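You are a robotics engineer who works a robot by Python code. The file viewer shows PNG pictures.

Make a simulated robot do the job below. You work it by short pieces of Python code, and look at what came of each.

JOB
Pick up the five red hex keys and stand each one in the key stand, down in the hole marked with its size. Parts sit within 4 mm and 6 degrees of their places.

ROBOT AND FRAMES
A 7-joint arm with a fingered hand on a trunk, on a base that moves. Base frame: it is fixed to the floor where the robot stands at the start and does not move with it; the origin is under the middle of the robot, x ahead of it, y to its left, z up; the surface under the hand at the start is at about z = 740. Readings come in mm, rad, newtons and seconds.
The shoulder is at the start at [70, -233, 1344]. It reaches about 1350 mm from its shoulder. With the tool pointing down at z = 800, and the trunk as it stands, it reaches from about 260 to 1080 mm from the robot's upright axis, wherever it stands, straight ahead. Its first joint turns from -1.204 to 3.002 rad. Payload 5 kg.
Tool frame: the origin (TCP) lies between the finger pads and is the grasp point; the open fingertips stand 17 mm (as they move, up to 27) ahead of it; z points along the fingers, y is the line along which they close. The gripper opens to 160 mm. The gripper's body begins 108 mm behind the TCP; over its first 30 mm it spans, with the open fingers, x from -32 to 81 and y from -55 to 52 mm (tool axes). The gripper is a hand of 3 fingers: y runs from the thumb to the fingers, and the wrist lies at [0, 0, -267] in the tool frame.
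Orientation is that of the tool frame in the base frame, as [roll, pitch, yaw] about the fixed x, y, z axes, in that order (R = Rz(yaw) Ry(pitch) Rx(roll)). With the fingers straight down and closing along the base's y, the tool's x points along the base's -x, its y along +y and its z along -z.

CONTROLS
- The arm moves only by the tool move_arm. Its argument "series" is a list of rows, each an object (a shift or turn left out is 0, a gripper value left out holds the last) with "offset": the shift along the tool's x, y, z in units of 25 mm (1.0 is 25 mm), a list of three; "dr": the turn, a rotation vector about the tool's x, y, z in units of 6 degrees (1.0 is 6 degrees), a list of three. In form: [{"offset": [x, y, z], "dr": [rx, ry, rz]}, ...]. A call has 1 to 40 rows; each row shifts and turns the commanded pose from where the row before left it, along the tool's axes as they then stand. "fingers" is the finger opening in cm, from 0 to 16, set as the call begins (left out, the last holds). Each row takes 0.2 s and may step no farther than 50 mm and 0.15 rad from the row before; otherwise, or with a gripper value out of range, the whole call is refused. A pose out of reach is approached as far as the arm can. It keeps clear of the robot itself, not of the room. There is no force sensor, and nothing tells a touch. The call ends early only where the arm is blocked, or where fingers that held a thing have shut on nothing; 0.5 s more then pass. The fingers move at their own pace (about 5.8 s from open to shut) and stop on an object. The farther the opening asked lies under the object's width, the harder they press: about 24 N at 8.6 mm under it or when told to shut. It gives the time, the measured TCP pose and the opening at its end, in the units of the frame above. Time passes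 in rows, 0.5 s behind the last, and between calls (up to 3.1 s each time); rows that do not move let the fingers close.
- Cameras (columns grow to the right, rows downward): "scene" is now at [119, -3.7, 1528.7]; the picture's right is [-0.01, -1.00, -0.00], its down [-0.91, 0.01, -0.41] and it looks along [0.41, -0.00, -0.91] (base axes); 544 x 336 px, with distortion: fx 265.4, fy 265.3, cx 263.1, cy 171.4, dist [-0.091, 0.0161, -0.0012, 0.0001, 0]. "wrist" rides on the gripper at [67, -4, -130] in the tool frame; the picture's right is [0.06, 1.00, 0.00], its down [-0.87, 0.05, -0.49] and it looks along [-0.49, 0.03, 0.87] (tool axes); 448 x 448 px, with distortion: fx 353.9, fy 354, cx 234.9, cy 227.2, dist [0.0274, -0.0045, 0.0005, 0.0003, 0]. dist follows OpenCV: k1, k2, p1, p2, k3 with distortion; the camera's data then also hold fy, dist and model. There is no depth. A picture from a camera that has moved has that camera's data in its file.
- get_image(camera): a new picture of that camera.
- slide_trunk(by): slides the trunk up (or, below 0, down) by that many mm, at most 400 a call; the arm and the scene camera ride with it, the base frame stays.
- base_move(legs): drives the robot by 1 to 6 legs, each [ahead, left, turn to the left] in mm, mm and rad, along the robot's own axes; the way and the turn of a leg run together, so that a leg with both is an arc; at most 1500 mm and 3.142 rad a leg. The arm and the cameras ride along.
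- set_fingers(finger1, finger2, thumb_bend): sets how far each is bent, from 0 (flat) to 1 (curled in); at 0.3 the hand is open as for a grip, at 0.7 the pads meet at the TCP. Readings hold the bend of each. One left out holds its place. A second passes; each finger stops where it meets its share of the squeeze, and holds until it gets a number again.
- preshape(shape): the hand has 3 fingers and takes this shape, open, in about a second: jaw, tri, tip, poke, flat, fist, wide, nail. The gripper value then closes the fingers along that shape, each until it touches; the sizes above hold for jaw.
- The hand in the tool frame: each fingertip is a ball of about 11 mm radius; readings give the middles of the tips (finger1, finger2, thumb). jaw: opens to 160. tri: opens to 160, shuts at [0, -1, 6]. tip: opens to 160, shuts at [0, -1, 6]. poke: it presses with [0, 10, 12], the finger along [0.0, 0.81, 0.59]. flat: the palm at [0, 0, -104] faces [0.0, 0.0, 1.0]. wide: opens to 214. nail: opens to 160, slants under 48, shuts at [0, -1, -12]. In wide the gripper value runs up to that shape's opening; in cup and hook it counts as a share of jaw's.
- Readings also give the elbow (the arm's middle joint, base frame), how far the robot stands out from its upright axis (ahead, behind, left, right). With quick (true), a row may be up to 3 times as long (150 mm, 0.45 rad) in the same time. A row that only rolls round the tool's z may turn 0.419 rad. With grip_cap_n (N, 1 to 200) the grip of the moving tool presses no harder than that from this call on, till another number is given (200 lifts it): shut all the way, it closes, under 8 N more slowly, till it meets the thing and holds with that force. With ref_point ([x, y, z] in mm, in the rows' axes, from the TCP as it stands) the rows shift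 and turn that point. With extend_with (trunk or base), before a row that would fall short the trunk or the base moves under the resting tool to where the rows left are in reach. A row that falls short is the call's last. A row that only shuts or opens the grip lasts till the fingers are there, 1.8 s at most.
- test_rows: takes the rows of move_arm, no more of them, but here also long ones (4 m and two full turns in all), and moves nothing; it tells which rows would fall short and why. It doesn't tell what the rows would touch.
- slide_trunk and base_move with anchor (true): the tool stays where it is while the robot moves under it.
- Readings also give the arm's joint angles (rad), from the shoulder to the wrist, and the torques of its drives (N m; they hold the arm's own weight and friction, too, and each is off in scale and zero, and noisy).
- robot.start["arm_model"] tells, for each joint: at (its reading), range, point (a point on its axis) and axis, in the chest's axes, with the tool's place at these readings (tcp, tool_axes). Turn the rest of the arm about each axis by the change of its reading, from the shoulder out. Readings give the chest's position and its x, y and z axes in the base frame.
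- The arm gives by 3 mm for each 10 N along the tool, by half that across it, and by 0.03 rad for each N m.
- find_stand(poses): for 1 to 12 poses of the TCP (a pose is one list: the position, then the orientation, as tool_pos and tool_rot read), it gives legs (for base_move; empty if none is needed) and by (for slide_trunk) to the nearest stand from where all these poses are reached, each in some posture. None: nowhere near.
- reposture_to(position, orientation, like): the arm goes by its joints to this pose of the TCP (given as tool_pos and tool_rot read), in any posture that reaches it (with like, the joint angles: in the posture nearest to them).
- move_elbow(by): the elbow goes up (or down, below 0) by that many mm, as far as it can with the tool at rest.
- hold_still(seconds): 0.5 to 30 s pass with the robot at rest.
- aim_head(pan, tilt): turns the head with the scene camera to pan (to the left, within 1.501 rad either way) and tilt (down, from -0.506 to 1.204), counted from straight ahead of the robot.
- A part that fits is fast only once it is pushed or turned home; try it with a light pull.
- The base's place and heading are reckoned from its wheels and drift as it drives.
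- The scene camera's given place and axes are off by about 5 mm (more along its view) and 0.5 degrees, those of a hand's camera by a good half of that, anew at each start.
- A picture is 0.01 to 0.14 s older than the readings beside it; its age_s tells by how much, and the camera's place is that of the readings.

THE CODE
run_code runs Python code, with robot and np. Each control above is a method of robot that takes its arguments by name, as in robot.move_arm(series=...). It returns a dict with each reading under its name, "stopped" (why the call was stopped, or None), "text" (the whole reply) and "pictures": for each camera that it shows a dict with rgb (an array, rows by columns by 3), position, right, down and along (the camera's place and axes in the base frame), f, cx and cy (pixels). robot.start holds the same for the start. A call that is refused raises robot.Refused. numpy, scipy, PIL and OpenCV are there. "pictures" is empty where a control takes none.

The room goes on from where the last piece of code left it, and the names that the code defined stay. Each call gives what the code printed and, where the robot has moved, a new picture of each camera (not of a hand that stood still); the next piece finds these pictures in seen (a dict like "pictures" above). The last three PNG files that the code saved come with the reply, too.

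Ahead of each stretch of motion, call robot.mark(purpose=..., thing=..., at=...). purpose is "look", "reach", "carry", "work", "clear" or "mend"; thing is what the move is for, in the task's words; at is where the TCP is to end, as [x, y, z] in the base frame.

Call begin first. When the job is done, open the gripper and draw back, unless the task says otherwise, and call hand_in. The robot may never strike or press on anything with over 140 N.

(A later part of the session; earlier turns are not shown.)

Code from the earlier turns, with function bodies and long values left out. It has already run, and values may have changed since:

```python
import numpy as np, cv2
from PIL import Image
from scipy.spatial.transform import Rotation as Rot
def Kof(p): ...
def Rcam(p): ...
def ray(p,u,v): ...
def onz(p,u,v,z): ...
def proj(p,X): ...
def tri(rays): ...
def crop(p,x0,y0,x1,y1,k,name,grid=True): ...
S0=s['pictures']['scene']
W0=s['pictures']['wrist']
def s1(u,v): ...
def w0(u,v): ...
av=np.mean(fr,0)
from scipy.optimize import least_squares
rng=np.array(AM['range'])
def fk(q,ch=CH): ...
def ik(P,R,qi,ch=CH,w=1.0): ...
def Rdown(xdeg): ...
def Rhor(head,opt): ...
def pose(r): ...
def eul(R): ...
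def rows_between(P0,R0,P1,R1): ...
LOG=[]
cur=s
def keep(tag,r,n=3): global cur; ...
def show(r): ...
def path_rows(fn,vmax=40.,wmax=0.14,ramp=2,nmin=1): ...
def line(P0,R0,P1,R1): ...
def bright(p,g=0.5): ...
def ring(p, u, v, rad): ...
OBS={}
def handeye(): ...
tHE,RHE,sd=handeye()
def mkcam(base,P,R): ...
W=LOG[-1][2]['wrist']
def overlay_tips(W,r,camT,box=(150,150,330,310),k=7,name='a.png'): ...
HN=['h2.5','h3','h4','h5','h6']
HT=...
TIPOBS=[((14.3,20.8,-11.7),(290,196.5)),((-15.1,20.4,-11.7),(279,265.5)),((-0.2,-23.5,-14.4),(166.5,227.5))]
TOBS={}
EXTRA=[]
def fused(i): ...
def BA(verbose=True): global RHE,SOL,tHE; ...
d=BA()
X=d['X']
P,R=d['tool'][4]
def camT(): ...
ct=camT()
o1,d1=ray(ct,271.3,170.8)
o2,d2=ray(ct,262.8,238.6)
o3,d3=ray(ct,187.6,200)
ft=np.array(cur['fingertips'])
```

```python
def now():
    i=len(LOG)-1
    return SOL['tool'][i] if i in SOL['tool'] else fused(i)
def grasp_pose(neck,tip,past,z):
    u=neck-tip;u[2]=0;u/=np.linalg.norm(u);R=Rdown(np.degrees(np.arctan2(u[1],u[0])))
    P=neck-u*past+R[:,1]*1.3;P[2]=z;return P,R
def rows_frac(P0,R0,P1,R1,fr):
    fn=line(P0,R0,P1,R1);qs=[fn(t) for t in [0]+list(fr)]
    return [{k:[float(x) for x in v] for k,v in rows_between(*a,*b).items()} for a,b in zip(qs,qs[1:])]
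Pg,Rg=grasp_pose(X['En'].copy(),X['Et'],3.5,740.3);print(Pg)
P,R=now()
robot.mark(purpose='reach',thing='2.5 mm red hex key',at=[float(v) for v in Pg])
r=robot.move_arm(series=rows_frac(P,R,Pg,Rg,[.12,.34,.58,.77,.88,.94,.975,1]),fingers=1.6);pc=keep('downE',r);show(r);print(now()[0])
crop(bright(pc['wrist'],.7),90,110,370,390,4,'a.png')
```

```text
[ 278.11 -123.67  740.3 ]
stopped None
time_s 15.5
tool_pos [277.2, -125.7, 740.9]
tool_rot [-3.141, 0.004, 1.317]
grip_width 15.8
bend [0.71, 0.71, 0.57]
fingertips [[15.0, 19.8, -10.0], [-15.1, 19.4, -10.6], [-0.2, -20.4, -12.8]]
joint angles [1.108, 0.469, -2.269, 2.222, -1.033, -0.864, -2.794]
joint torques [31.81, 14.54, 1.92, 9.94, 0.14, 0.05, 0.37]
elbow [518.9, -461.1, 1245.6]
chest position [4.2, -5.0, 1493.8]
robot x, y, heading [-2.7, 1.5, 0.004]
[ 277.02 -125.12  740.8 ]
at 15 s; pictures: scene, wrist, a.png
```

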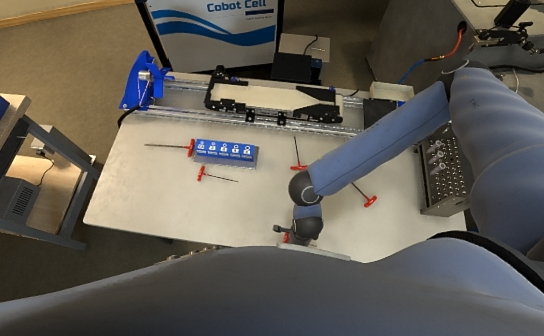

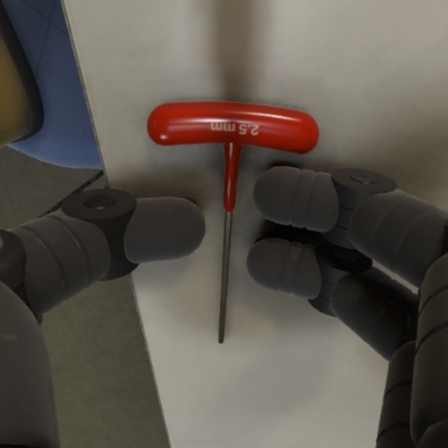

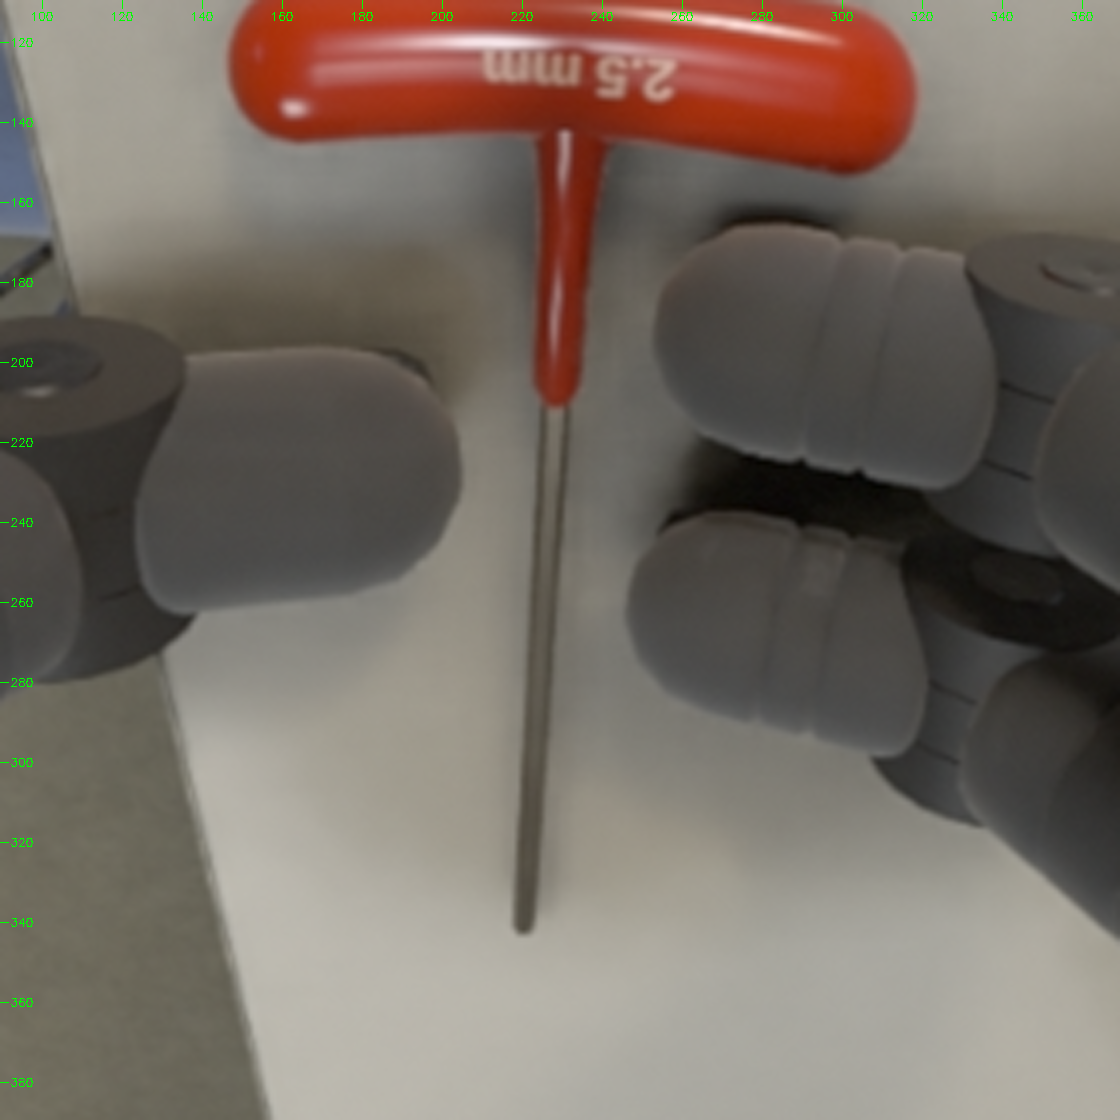

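```python
from scipy.ndimage import map_coordinates,label,binary_fill_holes,gaussian_filter
def samp(a,pts): pts=np.array(pts);return map_coordinates(a,[pts[...,1],pts[...,0]],order=3,mode='nearest')
def red_contour(p,seed,k=4):
    im=np.array(p['rgb'],np.float32);a=cv2.resize(im,None,fx=k,fy=k,interpolation=cv2.INTER_CUBIC)
    m=((a[...,0]-a[...,1])/(a[...,0]+a[...,1]+12)>0.24)
    m=binary_fill_holes(m);lb,n=label(m)
    ys,xs=np.nonzero(m);j=np.argmin((xs/k-seed[0])**2+(ys/k-seed[1])**2);m=(lb==lb[ys[j],xs[j]]).astype(np.uint8)
    c=max(cv2.findContours(m,cv2.RETR_EXTERNAL,cv2.CHAIN_APPROX_NONE)[0],key=len)[:,0,:]
    return (c+.5)/k-.5
def circfit(c):
    A=np.c_[2*c,np.ones(len(c))];x=np.linalg.lstsq(A,(c**2).sum(1),rcond=None)[0];return x[:2],np.sqrt(x[2]+x[:2]@x[:2])
def handle_ends(p,seed):
    c=red_contour(p,seed);out=[]
    ax=np.array([1,.06]);ax/=np.linalg.norm(ax);t=c@ax;L=t.max()-t.min();nv=c@[-ax[1],ax[0]]
    for sg in(1,-1):
        tt=(t*sg).max()-t*sg;sel=(tt>.14*L)&(tt<.16*L);rad=np.ptp(nv[sel])/2
        out.append(circfit(c[tt<rad*.95]))
    nk=c[nv>nv.max()-1.0].mean(0)
    return out[0][0],out[1][0],nk,(out[0][1],out[1][1])
def shaft(p,a,b,hw=5,ch=None):
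    # centre line between a and the rough tip b, then the end of it
    im=np.array(p['rgb'],float);g=im.mean(2) if ch is None else im@np.array(ch,float)
    a=np.array(a,float);b=np.array(b,float);L=np.linalg.norm(b-a);u=(b-a)/L;n=np.array([-u[1],u[0]])
    ss=np.arange(-hw,hw+.01,.1);ts=np.arange(0,L-4,1.);pr=samp(g,a+ts[:,None,None]*u+ss[None,:,None]*n)
    gr=np.gradient(pr,axis=1);h=len(ss)//2
    e1=ss[np.argmin(gr[:,:h],1)];e2=ss[h+np.argmax(gr[:,h:],1)];c=(e1+e2)/2
    ok=np.ones(len(c),bool)
    for it in range(4):
        co=np.polyfit(ts[ok],c[ok],1);e=np.abs(c-np.polyval(co,ts));ok=e<=max(.12,2*np.median(e))
    tt=np.arange(L-5,L+5,.05);ln=a+tt[:,None]*u+np.polyval(co,tt)[:,None]*n
    pr=np.mean([samp(g,ln+o*n) for o in(-.7,0,.7)],0);j=np.argmax(np.gradient(pr))
    return ln[j],a+co[1]*n,np.median((e2-e1)[-15:])
for i,sd_,a,b in((4,(234,98),(228,200),(225,258)),(5,(234,120),(224,270),(220.5,343))):
    w=LOG[i][2]['wrist'];h=handle_ends(w,sd_);t=shaft(w,a,b);print(h,t)
    OBS[i,'wrist','Ee1'],OBS[i,'wrist','Ee2'],OBS[i,'wrist','En']=h[:3];OBS[i,'wrist','Et']=t[0]
d=BA();X=d['X'];P,R=now();print(P)
for n in('Ee1','Ee2','En','Et'): print(n,X[n],R.T@(X[n]-P))
print(np.linalg.norm(X['Ee1']-X['Ee2']),np.linalg.norm((X['Ee1']+X['Ee2'])/2-X['Et']),np.linalg.norm(X['En']-X['Et']))
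```

```text
(array([273.92, 105.45]), array([195.02, 100.17]), array([231.12, 157.64]), (np.float64(13.33528003733476), np.float64(13.279284563647353))) (array([224.92, 258.8 ]), array([228.56, 200.03]), np.float64(4.199999999999985))
(array([297.48, 132.56]), array([168.12, 124.52]), array([228.52, 211.12]), (np.float64(21.388678084276638), np.float64(21.495006445435052))) (array([220.31, 343.19]), array([224.93, 270.04]), np.float64(5.799999999999979))
res 0 wrist Ae2 [-0.66  0.46]
res 2 wrist Ae2 [0.78 0.66]
chi2 26.451668703823888 72
he [ 0.43  0.82  1.9  -6.37 -4.08 -0.94] [0.55 0.49 0.82 2.   1.71 2.57]
scene [ 3.05 -1.36 -1.25 -2.78  0.84  0.45]
stand [627.91 132.75 806.69   1.43  43.96 740.9 ] [0.5  0.61 1.35 0.   0.13 1.37] 81.68065475717424
[ 277.34 -124.74  740.48]
Ee1 [307.33 -94.72 746.76] [36.58 21.46 -6.43]
Ee2 [264.24 -83.59 746.78] [ 36.5  -23.04  -6.44]
En [ 277.83 -120.06  746.74] [ 4.63 -0.7  -6.28]
Et [ 258.43 -195.05  742.41] [-72.81  -0.6   -1.64]
44.50415080029079 109.45527545499499 77.57923090475758
at 15 s; pictures: none, as the robot has not moved
```

```python
Z={'offset':[0,0,0],'dr':[0,0,0]}
r=robot.move_arm(series=[{'offset':[0,0,1.0/25]},Z,Z,Z],fingers=0,grip_cap_n=5);pc=keep('shutE',r);show(r);print(now()[0])
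crop(bright(pc['wrist'],.7),90,90,370,370,4,'a.png')
```

```text
stopped None
time_s 16.7
tool_pos [277.0, -124.0, 740.3]
tool_rot [3.14, 0.005, 1.315]
grip_width 0.1
bend [0.75, 0.75, 0.85]
fingertips [[15.3, 7.6, -11.8], [-14.9, 8.0, -12.0], [-0.3, -11.6, -14.7]]
joint angles [1.107, 0.469, -2.269, 2.22, -1.033, -0.864, -2.794]
joint torques [30.88, 12.33, 2.11, 9.73, 0.12, -0.05, 0.4]
elbow [520.8, -459.7, 1243.1]
chest position [4.2, -4.8, 1493.8]
robot x, y, heading [-2.7, 1.5, 0.004]
[ 277.08 -124.28  740.1 ]
at 17 s; pictures: scene, wrist, a.png
```

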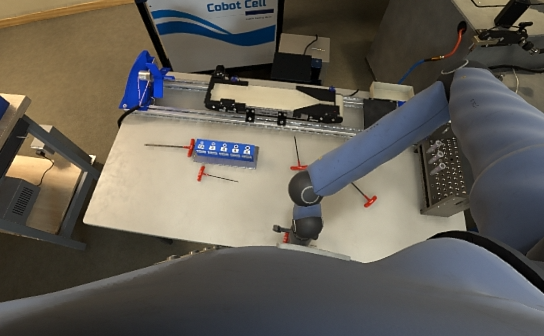

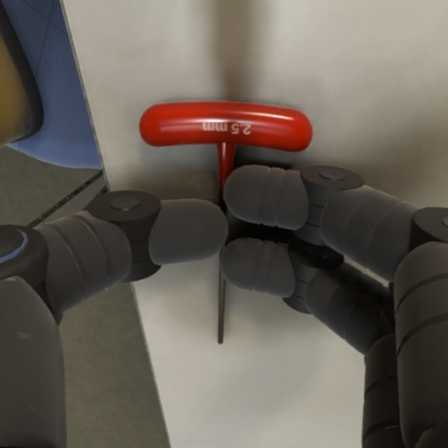

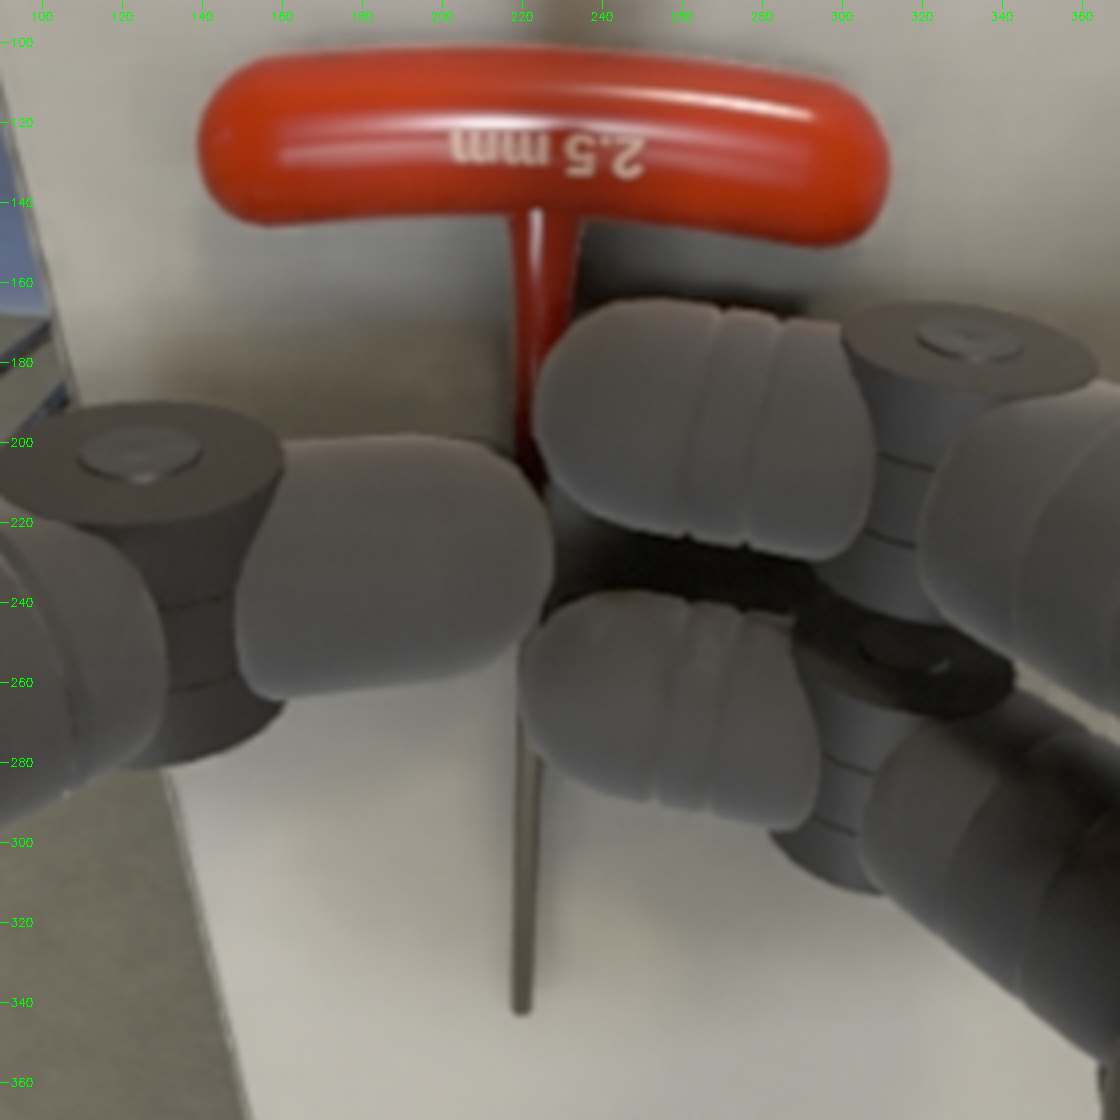

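```python
robot.mark(purpose='carry',thing='2.5 mm red hex key',at=[640,222,895])
r=robot.move_arm(series=[{'offset':[0,0,-4/25]},{'offset':[0,0,-8/25]}]);pc=keep('liftE',r);show(r);print(now()[0])
crop(bright(pc['wrist'],.6),120,90,340,360,5,'a.png')
```

```text
stopped None
time_s 17.5
tool_pos [275.9, -123.7, 752.2]
tool_rot [-3.141, 0.003, 1.315]
grip_width 0.1
bend [0.75, 0.76, 0.85]
fingertips [[15.3, 7.6, -11.8], [-15.1, 6.9, -12.8], [0.0, -11.6, -13.1]]
joint angles [1.121, 0.464, -2.267, 2.244, -1.059, -0.859, -2.758]
joint torques [31.41, 11.74, 1.74, 9.44, -0.03, -0.09, 0.44]
elbow [523.8, -460.4, 1247.2]
chest position [4.4, -4.7, 1493.7]
robot x, y, heading [-2.7, 1.5, 0.004]
[ 276.32 -123.69  751.79]
at 18 s; pictures: scene, wrist, a.png
```

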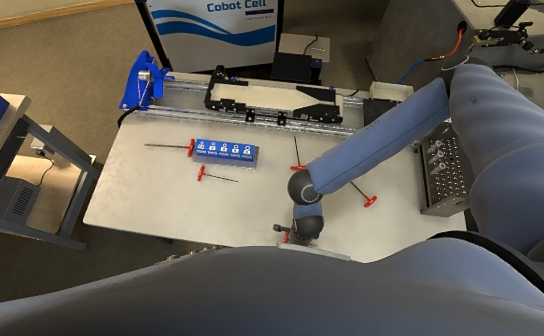

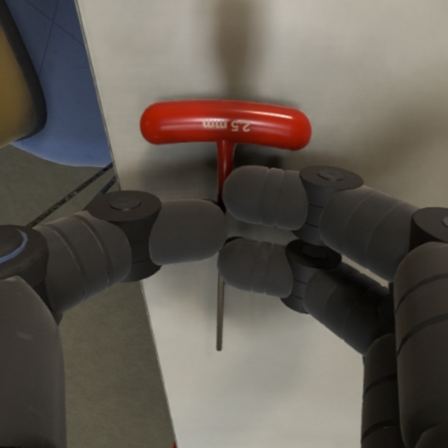

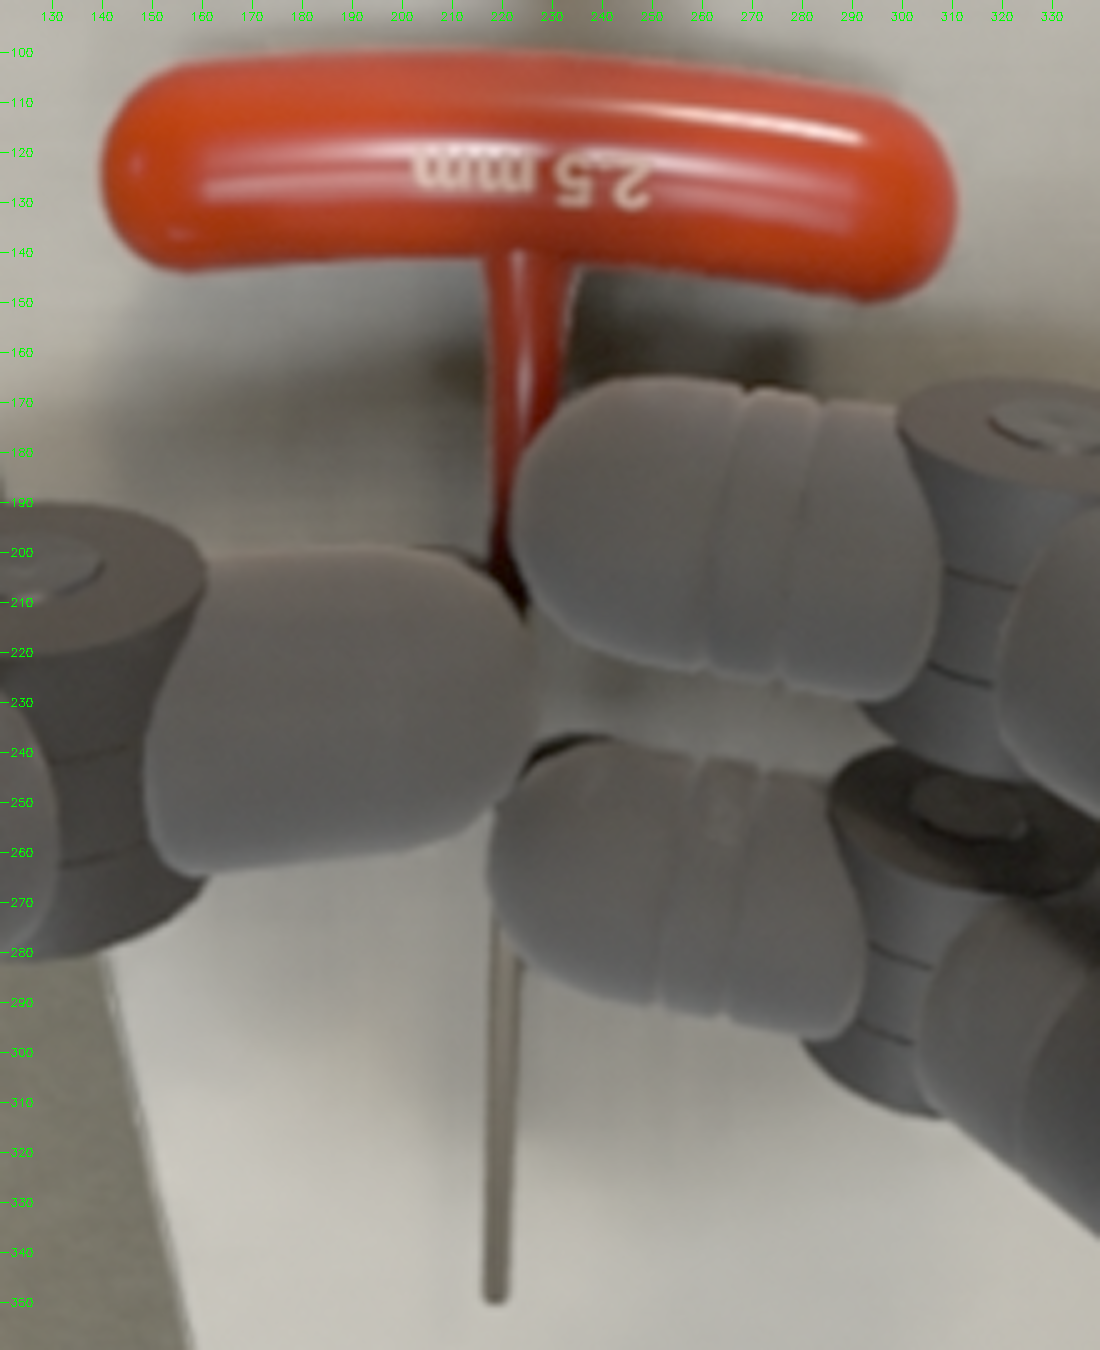

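```python
def key_dims(K):
    X=SOL['X'];e1,e2,t=X[K+'e1'],X[K+'e2'],X[K+'t']
    return np.linalg.norm(e1-e2),np.linalg.norm((e1+e2)/2-t)
def key_in_hand(w,dims,seed,a,b,hw=5):
    h=handle_ends(w,seed);t=shaft(w,a,b,hw);ct=camT()
    def pts(x):
        R=Rot.from_rotvec(x[3:6]).as_matrix();return x[:3]+np.array([[0,dims[0]/2,0],[0,-dims[0]/2,0],[-dims[1],0,0]])@R.T
    def f(x): return np.r_[(proj(ct,pts(x))-np.array([h[0],h[1],t[0]])).ravel(),x[3]*.5]
    o=least_squares(f,[36,0,-6,0,0,0.]);p=pts(o.x);ax=(o.x[:3]-p[2])/dims[1]
    print('px',h[0],h[1],t[0],'handle',o.x[:3],'deg',np.degrees(o.x[3:]),'tip',p[2]);return p[2],ax,t[0]
dE=key_dims('E')
key_in_hand(LOG[6][2]['wrist'],dE,(226,120),(221,295),(220,343))
tipT,axT,_=key_in_hand(LOG[7][2]['wrist'],dE,(226,120),(221,295),(218.7,350.5))
def align(a,b):
    v=np.cross(a,b);n=np.linalg.norm(v);return Rot.from_rotvec(v/max(n,1e-12)*np.arctan2(n,a@b)).as_matrix()
def over_hole(h,head,tipT,axT,up):
    R=Rhor(head,3)@align(axT,np.array([1.,0,0]));return SOL['X'][h]+[0,0,up]-R@tipT,R
def sm(t,a,b): x=np.clip((t-a)/(b-a),0,1);return x*x*(3-2*x)
def bez(ps,t):
    ps=[np.array(p,float) for p in ps]
    while len(ps)>1: ps=[a+(b-a)*t for a,b in zip(ps,ps[1:])]
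    return ps[0]
P,R=now()
for head in(82,70,60,50,40):
    P1,R1=over_hole('h2.5',head,tipT,axT,35)
    rv=Rot.from_matrix(R.T@R1).as_rotvec()
    fn=lambda t:(bez([P,P+[20,0,170],P1+[-90,-110,30],P1],t),R@Rot.from_rotvec(rv*sm(t,.08,1)).as_matrix())
    rows=path_rows(fn,vmax=35,wmax=.11,ramp=3)
    print(head,P1,len(rows),robot.test_rows(series=rows+[rows_between(P1,R1,P1-[0,0,65],R1)])['text'].split('\n')[0])
```

```text
px [290.8  130.98] [160.42 125.42] [219.82 343.45] handle [36.64 -3.35 -7.09] deg [-0.4   2.57 -1.3 ] tip [-72.68  -0.84  -2.19]
px [289.95 129.71] [161.03 123.52] [218.57 350.49] handle [36.77 -3.46 -5.49] deg [-0.96 -0.61 -1.12] tip [-72.65  -1.32  -6.67]
82 [644.16 225.19 914.38] 22 would fall short: row 8, 9, 10, 11, 12, 13, 14, 15, 16, 17, 18, 19, 20, 21, 22, 23 (row 8: joint 3, 7 at its end (1 is at the shoulder); short by 26.0 mm and 0.105 rad; another posture of the arm reaches the last pose; with extend_with the robot looks for a place from which the rows are in reach)
70 [645.22 224.34 914.38] 22 would fall short: row 8, 9, 10, 11, 12, 13, 14, 15, 16, 17, 18, 19, 20, 21, 22, 23 (row 8: joint 3, 7 at its end (1 is at the shoulder); short by 18.0 mm and 0.087 rad; another posture of the arm reaches the last pose; with extend_with the robot looks for a place from which the rows are in reach)
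60 [645.95 223.47 914.38] 22 would fall short: row 8, 9, 10, 11, 12, 13, 14, 15, 16, 17, 18, 19, 20, 21, 22, 23 (row 8: joint 3, 7 at its end (1 is at the shoulder); short by 15.0 mm and 0.052 rad; another posture of the arm reaches the last pose; with extend_with the robot looks for a place from which the rows are in reach)
50 [646.51 222.49 914.38] 22 would fall short: row 9, 10, 11, 12, 13, 14, 15, 16, 17, 18, 19, 20, 21, 22, 23 (row 9: joint 3, 7 at its end (1 is at the shoulder); short by 25.0 mm and 0.122 rad; another posture of the arm reaches the last pose; with extend_with the robot looks for a place from which the rows are in reach)
40 [646.9  221.43 914.38] 22 would fall short: row 9, 10, 11, 12, 13, 14, 15, 16, 17, 18, 19, 20, 21, 22, 23 (row 9: joint 3, 7 at its end (1 is at the shoulder); short by 16.0 mm and 0.087 rad; another posture of the arm reaches the last pose; with extend_with the robot looks for a place from which the rows are in reach)
at 18 s; pictures: scene, wrist
```

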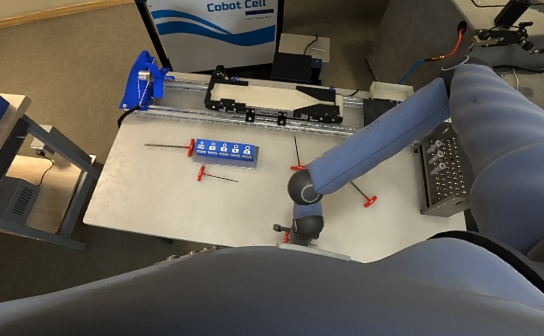

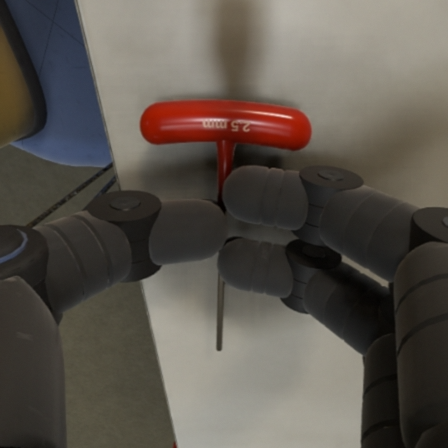

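```python
CH2=np.array(cur['chest position'])
def ik_fix(P,R,qi,j,val,ch):
    def f(q):
        p,r,_=fk(q,ch);return np.r_[p-P,300*Rot.from_matrix(r@R.T).as_rotvec(),300*(q[j]-val)]
    o=least_squares(f,qi);return o.x,np.linalg.norm(o.fun)
for head in(100,82,60,45,30,15):
    P1,R1=over_hole('h2.5',head,tipT,axT,-20)
    q=np.array([.8,.5,-1.7,1.9,.3,0,2.4-2*np.pi])
    for j3 in(-1.5,-1.9,-2.2,-2.4,-2.55):
        q,e=ik_fix(P1,R1,q,2,j3,CH2)
        print(head,q,round(e,1),fk(q,CH2)[2][3],'OK' if np.all((q>rng[:,0])&(q<rng[:,1])) else '')
```

```text
100 [ 0.76  0.39 -1.5   1.27 -0.26  0.8  -4.08] 0.0 [ 437.2  -412.25 1107.85] 
100 [ 0.93  0.36 -1.9   1.27  0.28  0.8  -3.71] 0.0 [ 492.59 -402.41 1164.53] 
100 [ 1.05  0.29 -2.2   1.23  0.67  0.73 -3.44] 0.0 [ 531.06 -365.94 1202.  ] 
100 [ 1.11  0.21 -2.4   1.18  0.92  0.64 -3.28] 0.0 [ 552.14 -329.64 1222.97] 
100 [ 1.15  0.15 -2.55  1.15  1.08  0.55 -3.17] 0.0 [ 564.27 -297.97 1236.05] 
82 [ 0.65  0.46 -1.5   1.45  0.06  0.5  -3.99] 0.0 [ 384.19 -450.94 1081.39] 
82 [ 0.86  0.43 -1.9   1.43  0.46  0.45 -3.73] 0.0 [ 459.42 -436.35 1143.11] 
82 [ 1.01  0.35 -2.2   1.4   0.75  0.36 -3.54] 0.0 [ 511.79 -398.44 1188.72] 
82 [ 1.09  0.27 -2.4   1.37  0.94  0.27 -3.43] 0.0 [ 541.93 -360.04 1217.26] 
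82 [ 1.15  0.2  -2.55  1.35  1.07  0.18 -3.35] 0.0 [ 560.43 -324.84 1236.62] 
60 [ 0.51  0.46 -1.5   1.58  0.39  0.16 -4.04] 0.0 [ 325.62 -448.87 1041.53] 
60 [ 0.76  0.42 -1.9   1.55  0.71  0.06 -3.84] 0.0 [ 420.38 -433.71 1102.6 ] 
60 [ 0.92  0.34 -2.2   1.53  0.94 -0.06 -3.69] 0.0 [ 485.45 -393.94 1151.5 ] 
60 [ 1.02  0.26 -2.4   1.5   1.1  -0.16 -3.6 ] 0.0 [ 522.9  -352.71 1184.13] 
60 [ 1.09  0.18 -2.55  1.48  1.21 -0.25 -3.54] 0.0 [ 545.9  -314.04 1207.39] 
45 [ 0.42  0.39 -1.5   1.61  0.64 -0.02 -4.14] 0.0 [ 289.15 -416.64 1009.35] 
45 [ 0.68  0.36 -1.9   1.57  0.93 -0.16 -3.96] 0.0 [ 395.64 -401.79 1067.81] 
45 [ 0.85  0.28 -2.2   1.54  1.14 -0.31 -3.83] 0.0 [ 467.   -360.57 1117.41] 
45 [ 0.96  0.19 -2.4   1.52  1.28 -0.43 -3.75] 0.0 [ 506.93 -317.7  1151.57] 
45 [ 1.02  0.11 -2.55  1.5   1.39 -0.53 -3.7 ] 0.0 [ 530.63 -277.57 1176.37] 
30 [ 0.35  0.29 -1.5   1.58  0.9  -0.13 -4.27] 0.0 [ 257.16 -359.74  978.86] 
30 [ 0.61  0.26 -1.9   1.54  1.19 -0.33 -4.1 ] 0.0 [ 372.6  -345.22 1033.79] 
30 [ 0.78  0.17 -2.2   1.5   1.39 -0.52 -3.99] 0.0 [ 446.89 -302.69 1083.42] 
30 [ 0.89  0.09 -2.4   1.47  1.53 -0.67 -3.94] 0.0 [ 486.18 -258.87 1118.19] 
30 [ 0.95  0.01 -2.55  1.45  1.65 -0.79 -3.91] 0.0 [ 507.82 -218.37 1143.38] 
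15 [ 0.3   0.15 -1.5   1.49  1.17 -0.2  -4.39] 0.0 [ 234.   -282.25  958.43] 
15 [ 0.55  0.12 -1.9   1.43  1.46 -0.47 -4.25] 0.0 [ 352.27 -267.53 1009.47] 
15 [ 0.72  0.03 -2.2   1.38  1.68 -0.71 -4.19] 0.0 [ 423.69 -224.11 1058.12] 
15 [ 0.82 -0.05 -2.4   1.34  1.84 -0.88 -4.18] 0.0 [ 457.67 -180.06 1091.85] 
15 [ 0.88 -0.13 -2.55  1.3   1.99 -1.02 -4.2 ] 0.0 [ 473.1  -139.8  1115.33]
at 18 s; pictures: none, as the robot has not moved
```

```python
def joint_R(qa,qb,Ra,Rb,ch):
    ea=Rot.from_matrix(fk(qa,ch)[1].T@Ra).as_rotvec();eb=Rot.from_matrix(fk(qb,ch)[1].T@Rb).as_rotvec()
    return lambda t:(Rot.from_matrix(fk(qa+(qb-qa)*t,ch)[1])*Rot.from_rotvec(ea+(eb-ea)*t)).as_matrix()
def play(P,R,rows):
    out=[]
    for w in rows:
        P=P+R@np.array(w.get('offset',[0,0,0]))*25;R=R@Rot.from_rotvec(np.radians(np.array(w.get('dr',[0,0,0]))*6.)).as_matrix();out.append((P,R))
    return out
def preview(P,R,rows,tip,step=3):
    q=np.array(cur['joint angles']);ch=np.array(cur['chest position'])
    for i,(p,r_) in enumerate(play(P,R,rows)):
        q,e=ik(p,r_,q,ch)
        if i%step==0 or i==len(rows)-1: print(i+1,p.round(),'tip',(p+r_@tip).round(),'wrist',(p-267*r_[:,2]).round(),'cam',(p+r_@[81,0,-130]).round(),q,round(e))
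P,R=now();qa=np.array(cur['joint angles'])
P1,R1=over_hole('h2.5',80,tipT,axT,30)
qb,e=ik_fix(P1,R1,np.array([.8,.5,-1.7,1.9,.3,0,2.4]),2,-1.7,CH2)
Rf=joint_R(qa,qb,R,R1,CH2)
fn=lambda t:(bez([P,P+[10,0,130],[470,-80,960],P1+[-20,-90,45],P1],t),Rf(sm(t,.03,1)*.5+.5*np.clip((t-.05)/.95,0,1)))
rows=path_rows(fn,vmax=20,wmax=.146,ramp=2);print(len(rows))
preview(P,R,rows,tipT)
def test_long(P,R,rows):
    ps=[(P,R)]+play(P,R,rows)
    if len(rows)>40: ps=ps[:-1:2]+[ps[-1]]
    return robot.test_rows(series=[rows_between(*a,*b) for a,b in zip(ps,ps[1:])])['text'].split('\n')[0]
print(test_long(P,R,rows+[rows_between(P1,R1,P1-[0,0,60],R1)]))
# the rack at the right
S1=LOG[1][2]['scene']
crop(av,425,80,520,215,7,'a.png');crop(S1,405,105,500,225,7,'b.png')
```

```text
46
1 [ 277. -124.  758.] tip [ 257. -194.  765.] wrist [ 278. -123. 1025.] cam [298. -45. 888.] [ 1.13  0.47 -2.26  2.25 -1.06 -0.85 -2.76] 0
4 [ 291. -120.  802.] tip [ 255. -184.  808.] wrist [ 300. -128. 1069.] cam [334. -53. 932.] [ 1.19  0.51 -2.21  2.32 -1.09 -0.76 -2.51] 0
7 [ 312. -113.  834.] tip [ 254. -156.  842.] wrist [ 337. -137. 1099.] cam [389. -76. 961.] [ 1.23  0.59 -2.13  2.34 -1.06 -0.63 -2.18] 0
10 [ 336. -103.  858.] tip [ 266. -119.  872.] wrist [ 373. -146. 1118.] cam [ 432. -105.  976.] [ 1.26  0.67 -2.06  2.33 -1.02 -0.5  -1.86] 0
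13 [361. -90. 877.] tip [293. -78. 900.] wrist [ 409. -156. 1131.] cam [ 462. -136.  982.] [ 1.26  0.73 -2.    2.3  -0.97 -0.38 -1.54] 0
16 [387. -75. 893.] tip [333. -38. 926.] wrist [ 442. -166. 1138.] cam [ 476. -161.  982.] [ 1.25  0.78 -1.93  2.27 -0.92 -0.26 -1.21] 0
19 [414. -57. 906.] tip [385.  -5. 947.] wrist [ 472. -174. 1138.] cam [ 477. -175.  979.] [ 1.23  0.82 -1.87  2.22 -0.86 -0.16 -0.86] 0
22 [441. -37. 916.] tip [442.  20. 962.] wrist [ 499. -181. 1133.] cam [ 470. -175.  977.] [ 1.19  0.84 -1.81  2.17 -0.79 -0.08 -0.52] 0
25 [468. -15. 925.] tip [500.  35. 968.] wrist [ 522. -186. 1123.] cam [ 462. -159.  978.] [ 1.13  0.86 -1.74  2.12 -0.72  0.   -0.16] 0
28 [496.  10. 931.] tip [552.  43. 964.] wrist [ 541. -186. 1107.] cam [ 458. -129.  985.] [ 1.06  0.86 -1.67  2.07 -0.64  0.06  0.2 ] 0
31 [524.  38. 936.] tip [595.  50. 950.] wrist [ 558. -180. 1086.] cam [463. -89. 996.] [ 0.97  0.84 -1.6   2.01 -0.55  0.12  0.57] 0
34 [552.  69. 938.] tip [624.  62. 929.] wrist [ 571. -168. 1060.] cam [ 481.  -46. 1009.] [ 0.88  0.81 -1.52  1.94 -0.46  0.16  0.93] 0
37 [580. 104. 937.] tip [641.  85. 903.] wrist [ 581. -147. 1027.] cam [ 512.   -4. 1021.] [ 0.77  0.75 -1.43  1.87 -0.38  0.21  1.28] 0
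40 [607. 144. 933.] tip [648. 122. 876.] wrist [ 590. -117.  989.] cam [ 552.   34. 1024.] [ 0.66  0.67 -1.33  1.78 -0.3   0.26  1.63] 0
43 [632. 190. 923.] tip [646. 176. 853.] wrist [597. -74. 943.] cam [ 597.   70. 1011.] [ 0.55  0.55 -1.22  1.67 -0.26  0.32  1.95] 0
46 [644. 225. 909.] tip [641. 220. 837.] wrist [598. -38. 906.] cam [623.  96. 989.] [ 0.48  0.46 -1.16  1.57 -0.24  0.38  2.14] 0
every row is in reach
at 18 s; pictures: scene, wrist, a.png, b.png
```

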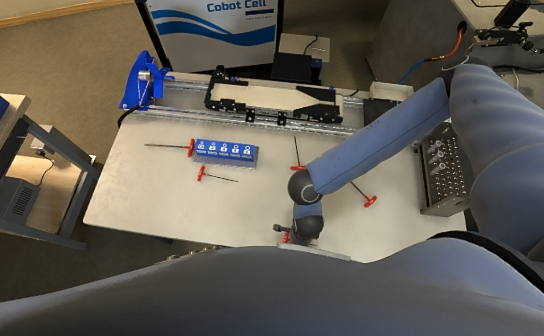

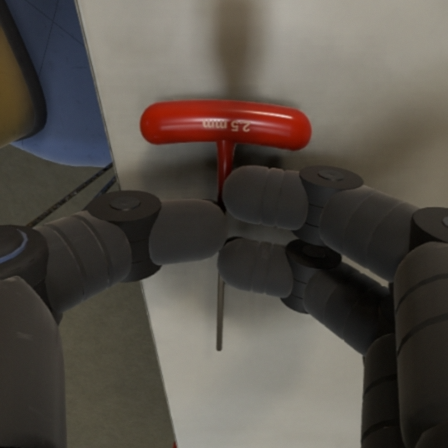

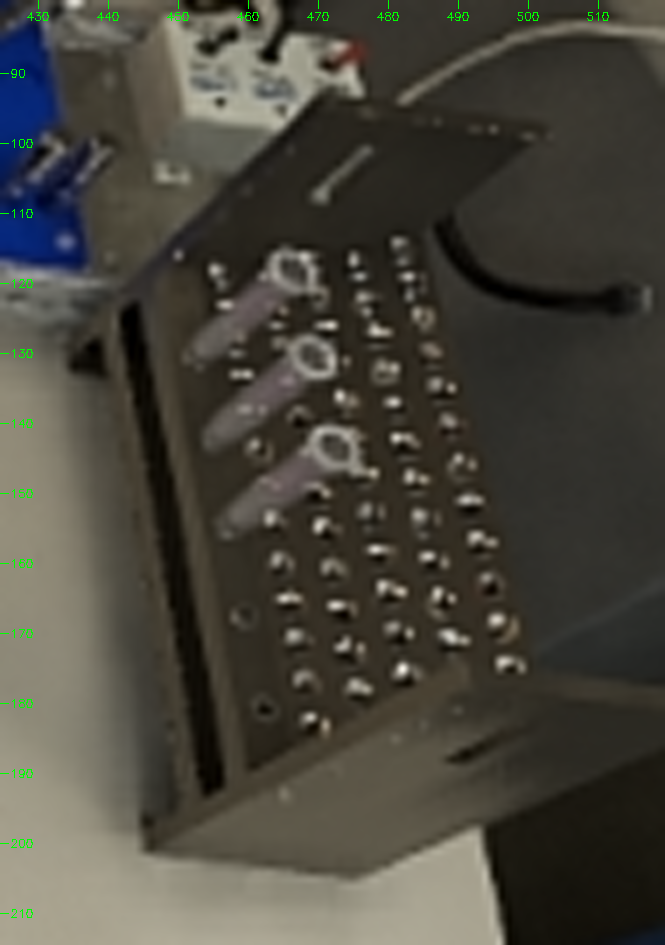

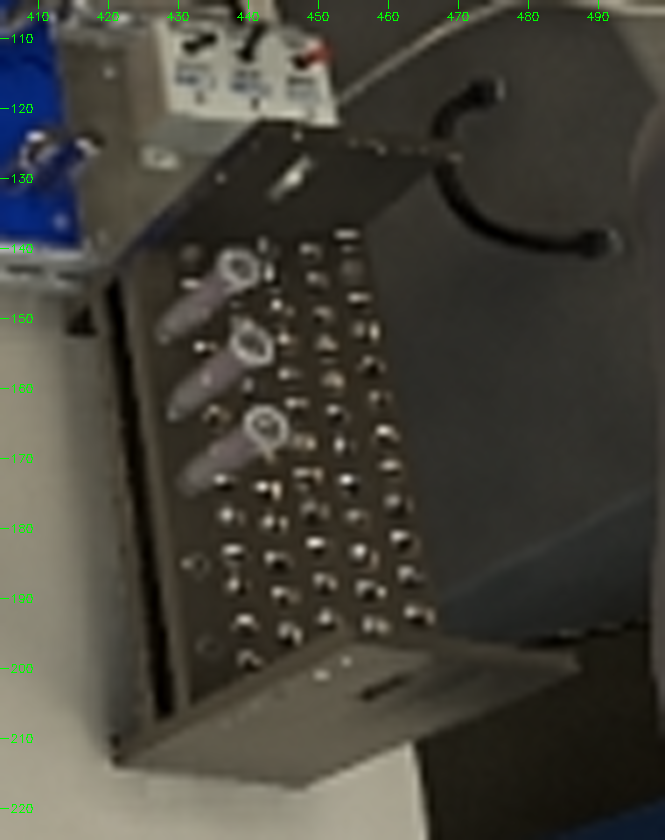

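```python
print('rack',tri([ray(S0,503,99),ray(S1,470.5,127)]),tri([ray(S0,472,143.5),ray(S1,442.5,165.5)]),tri([ray(S0,490,174),ray(S1,454,195)]))
ra=path_rows(lambda t:fn(t*.22),vmax=14,wmax=.146,ramp=2)
r=robot.move_arm(series=ra);pc=keep('carryE1',r);show(r)
t2,a2,px=key_in_hand(pc['wrist'],dE,(226,120),(221,295),(218.7,350.5))
if np.linalg.norm(t2-tipT)<2.5 and r['stopped'] is None:
    rb=path_rows(lambda t:fn(.22+t*.78),vmax=20,wmax=.146,ramp=2);print(len(rb))
    r=robot.move_arm(series=rb);pc=keep('aboveE',r);show(r)
crop(pc['wrist'],0,0,448,448,2.5,'a.png')
```

```text
rack (array([ 608.91, -730.97,  945.97]), [np.float64(0.49136980360330235), np.float64(0.4913698036034516)]) (array([ 489.78, -625.28,  886.85]), [np.float64(0.08649959456880744), np.float64(0.08649959456881842)]) (array([ 361.83, -581.46,  952.07]), [np.float64(1.4211624205176976), np.float64(1.4211624205177433)])
stopped None
time_s 20.2
tool_pos [328.6, -106.5, 851.4]
tool_rot [-2.97, 0.065, 0.377]
grip_width 0.1
bend [0.75, 0.76, 0.85]
fingertips [[15.3, 7.6, -11.8], [-15.1, 6.9, -12.8], [0.0, -11.6, -13.1]]
joint angles [1.255, 0.632, -2.094, 2.344, -1.038, -0.557, -1.957]
joint torques [32.97, 12.78, 4.34, 8.24, 0.5, 0.17, 0.4]
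elbow [512.6, -538.5, 1331.6]
chest position [4.7, -5.4, 1493.9]
robot x, y, heading [-2.7, 1.5, 0.004]
px [289.62 129.54] [160.87 123.57] [218.15 350.88] handle [36.74 -3.49 -5.28] deg [-0.21 -0.84 -1.03] tip [-72.69  -1.52  -6.89]
38
stopped None
time_s 28.2
tool_pos [644.1, 225.8, 911.1]
tool_rot [-0.969, -1.551, -0.772]
grip_width 0.1
bend [0.75, 0.76, 0.84]
fingertips [[14.3, 7.3, -11.7], [-14.8, 7.0, -12.2], [0.0, -11.6, -13.1]]
joint angles [0.485, 0.466, -1.18, 1.585, -0.222, 0.375, 2.142]
joint torques [31.49, 11.95, 7.49, 12.95, 1.94, 1.37, 0.38]
elbow [323.6, -451.5, 1045.0]
chest position [5.3, -4.3, 1495.5]
robot x, y, heading [-2.7, 1.5, 0.004]
at 28 s; pictures: scene, wrist, a.png
```

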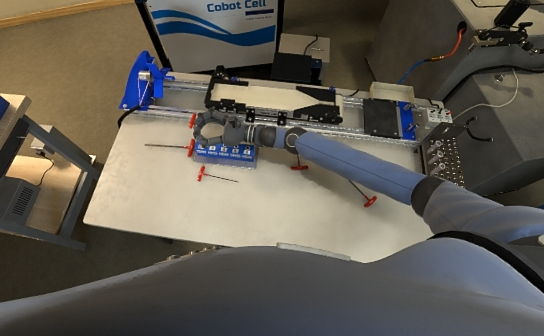

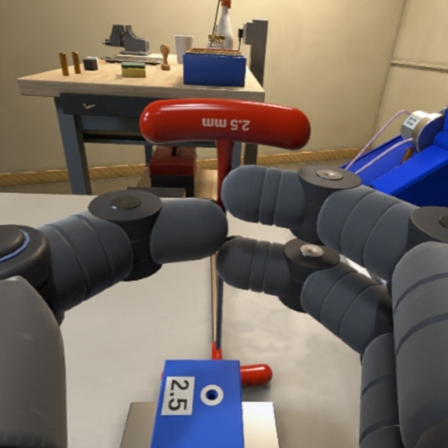

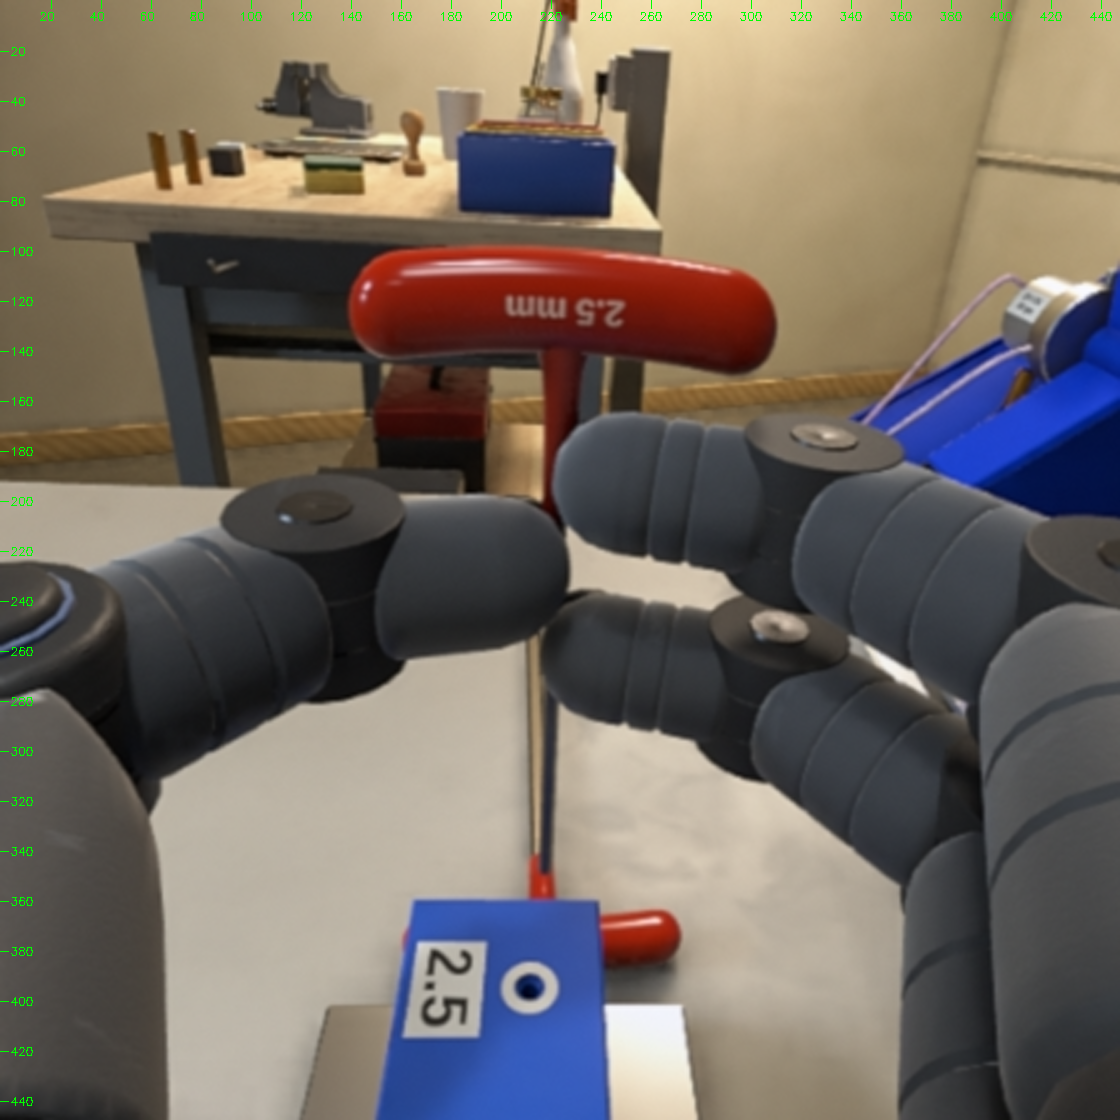

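```python
w=pc['wrist'];crop(w,185,325,245,415,12,'a.png');crop(pc['scene'],170,95,290,175,10,'b.png')
o=ring(w,211.5,394.5,16);print(o)
i=len(LOG)-1;OBS[i,'wrist','h2.5']=o[1]
d=BA();X=d['X'];dE=key_dims('E');print(dE)
def key_in_hand(w,dims,seed,a,b,hw=5,tip=None,ends=None,ch=None):
    h=handle_ends(w,seed) if ends is None else ends;t=shaft(w,a,b,hw,ch)[0] if tip is None else np.array(tip);ct=camT()
    def pts(x):
        R=Rot.from_rotvec(x[3:6]).as_matrix();return x[:3]+np.array([[0,dims[0]/2,0],[0,-dims[0]/2,0],[-dims[1],0,0]])@R.T
    def f(x): return np.r_[(proj(ct,pts(x))-np.array([h[0],h[1],t])).ravel(),x[3]*.5]
    o=least_squares(f,[36,0,-6,0,0,0.]);p=pts(o.x);ax=(o.x[:3]-p[2])/dims[1]
    print('px',h[0],h[1],t,'handle',o.x[:3],'deg',np.degrees(o.x[3:]),'tip',p[2]);return p[2],ax,t
key_in_hand(w,dE,(226,120),(220,295),(218,349),tip=(217.9,349))
P,R=now();print('hole in tool',R.T@(X['h2.5']-P),'up in tool',R.T@[0,0,100])
```

```text
(array([211.39, 394.39]), array([211.44, 394.67]), array([10.3 , 11.41]), array([20.85, 23.07]))
res 0 wrist Ae2 [-0.79  0.5 ]
res 2 wrist Ae2 [0.81 0.74]
chi2 34.29252740423266 74
he [ 0.26  0.51  1.79 -7.05 -2.25 -5.87] [0.47 0.48 0.5  1.97 1.43 1.8 ]
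scene [ 3.17 -1.52 -2.03 -3.88  1.18  3.2 ]
stand [626.95 133.   806.27   1.43  43.98 740.38] [0.33 0.6  1.11 0.   0.13 1.13] 81.96814068421858
(np.float64(44.694059471213556), np.float64(109.56963883034382))
px [288.99 128.32] [159.33 120.57] [217.9 349. ] handle [37.41 -3.98 -5.55] deg [-4.48 -0.14 -1.57] tip [-72.12  -0.98  -5.94]
hole in tool [-104.27   -2.85   -8.07] up in tool [99.98 -1.65  1.15]
at 28 s; pictures: a.png, b.png
```

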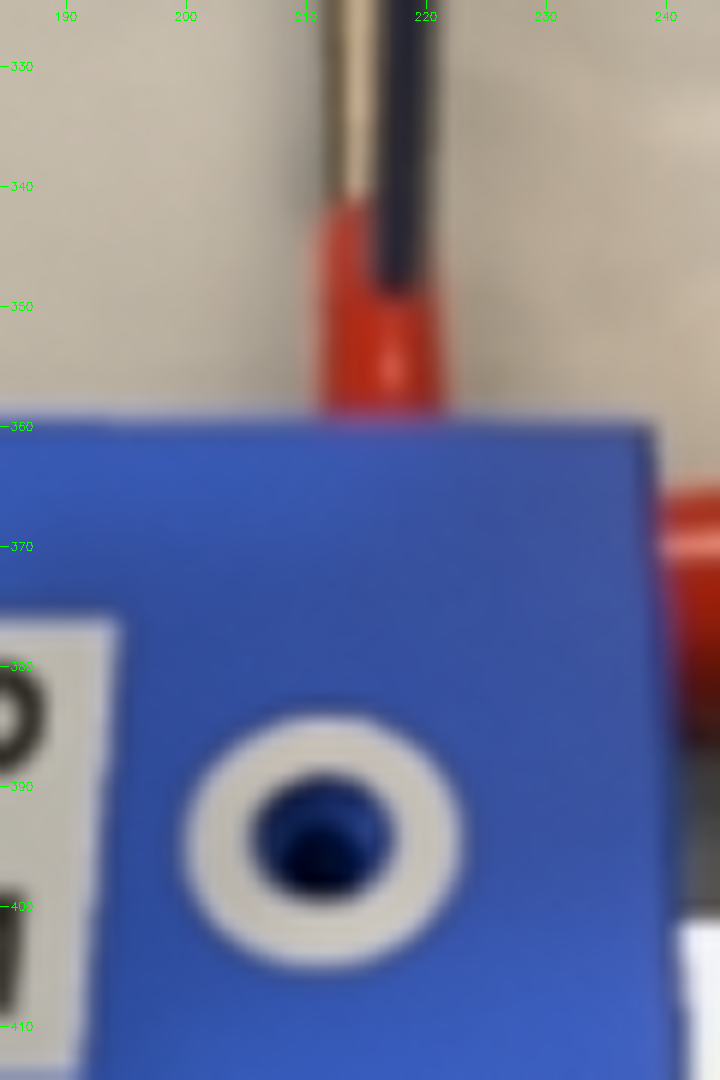

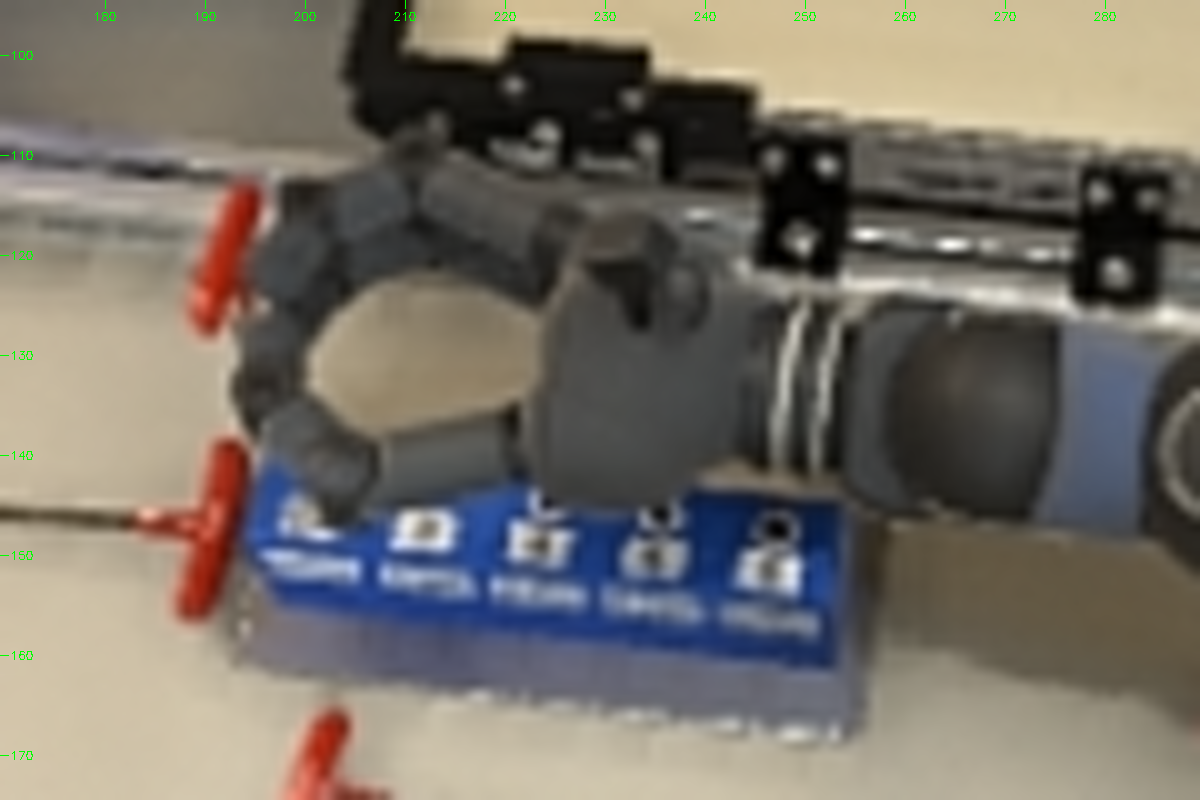

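```python
tipT=np.array([-72.3,-1.05,-6.2]);axT=np.array([1,-.025,.005]);axT/=np.linalg.norm(axT)
def to_hole(h,up,fr,rot=True):
    P,R=now();R1=align(R@axT,np.array([0,0,1.]))@R if rot else R
    P1=SOL['X'][h]+[0,0,up]-R1@tipT;print('move',P1-P);return rows_frac(P,R,P1,R1,fr)
r=robot.move_arm(series=to_hole('h2.5',5,[.25,.6,.87,1]));pc=keep('nearE',r);show(r)
w=pc['wrist'];crop(w,185,320,245,385,14,'a.png');crop(w,120,85,330,170,7,'b.png')
P,R=now();print('hole in tool',R.T@(X['h2.5']-P),proj(camT(),R.T@(X['h2.5']-P)),'up in tool',R.T@[0,0,100])
```

```text
move [ -1.86  -0.72 -27.01]
stopped None
time_s 29.5
tool_pos [642.5, 224.8, 885.2]
tool_rot [-1.424, -1.546, -0.317]
grip_width 0.1
bend [0.75, 0.76, 0.84]
fingertips [[14.3, 7.3, -11.7], [-14.8, 7.0, -12.2], [0.0, -11.6, -13.1]]
joint angles [0.482, 0.456, -1.201, 1.541, -0.209, 0.401, 2.133]
joint torques [30.83, 12.6, 6.14, 12.51, 1.63, 1.51, 0.5]
elbow [322.8, -448.7, 1039.3]
chest position [5.4, -3.6, 1494.2]
robot x, y, heading [-2.7, 1.5, 0.004]
hole in tool [-78.92   0.34  -6.01] [[219.91 358.75]] up in tool [99.97 -2.42  0.4 ]
at 30 s; pictures: scene, wrist, a.png, b.png
```

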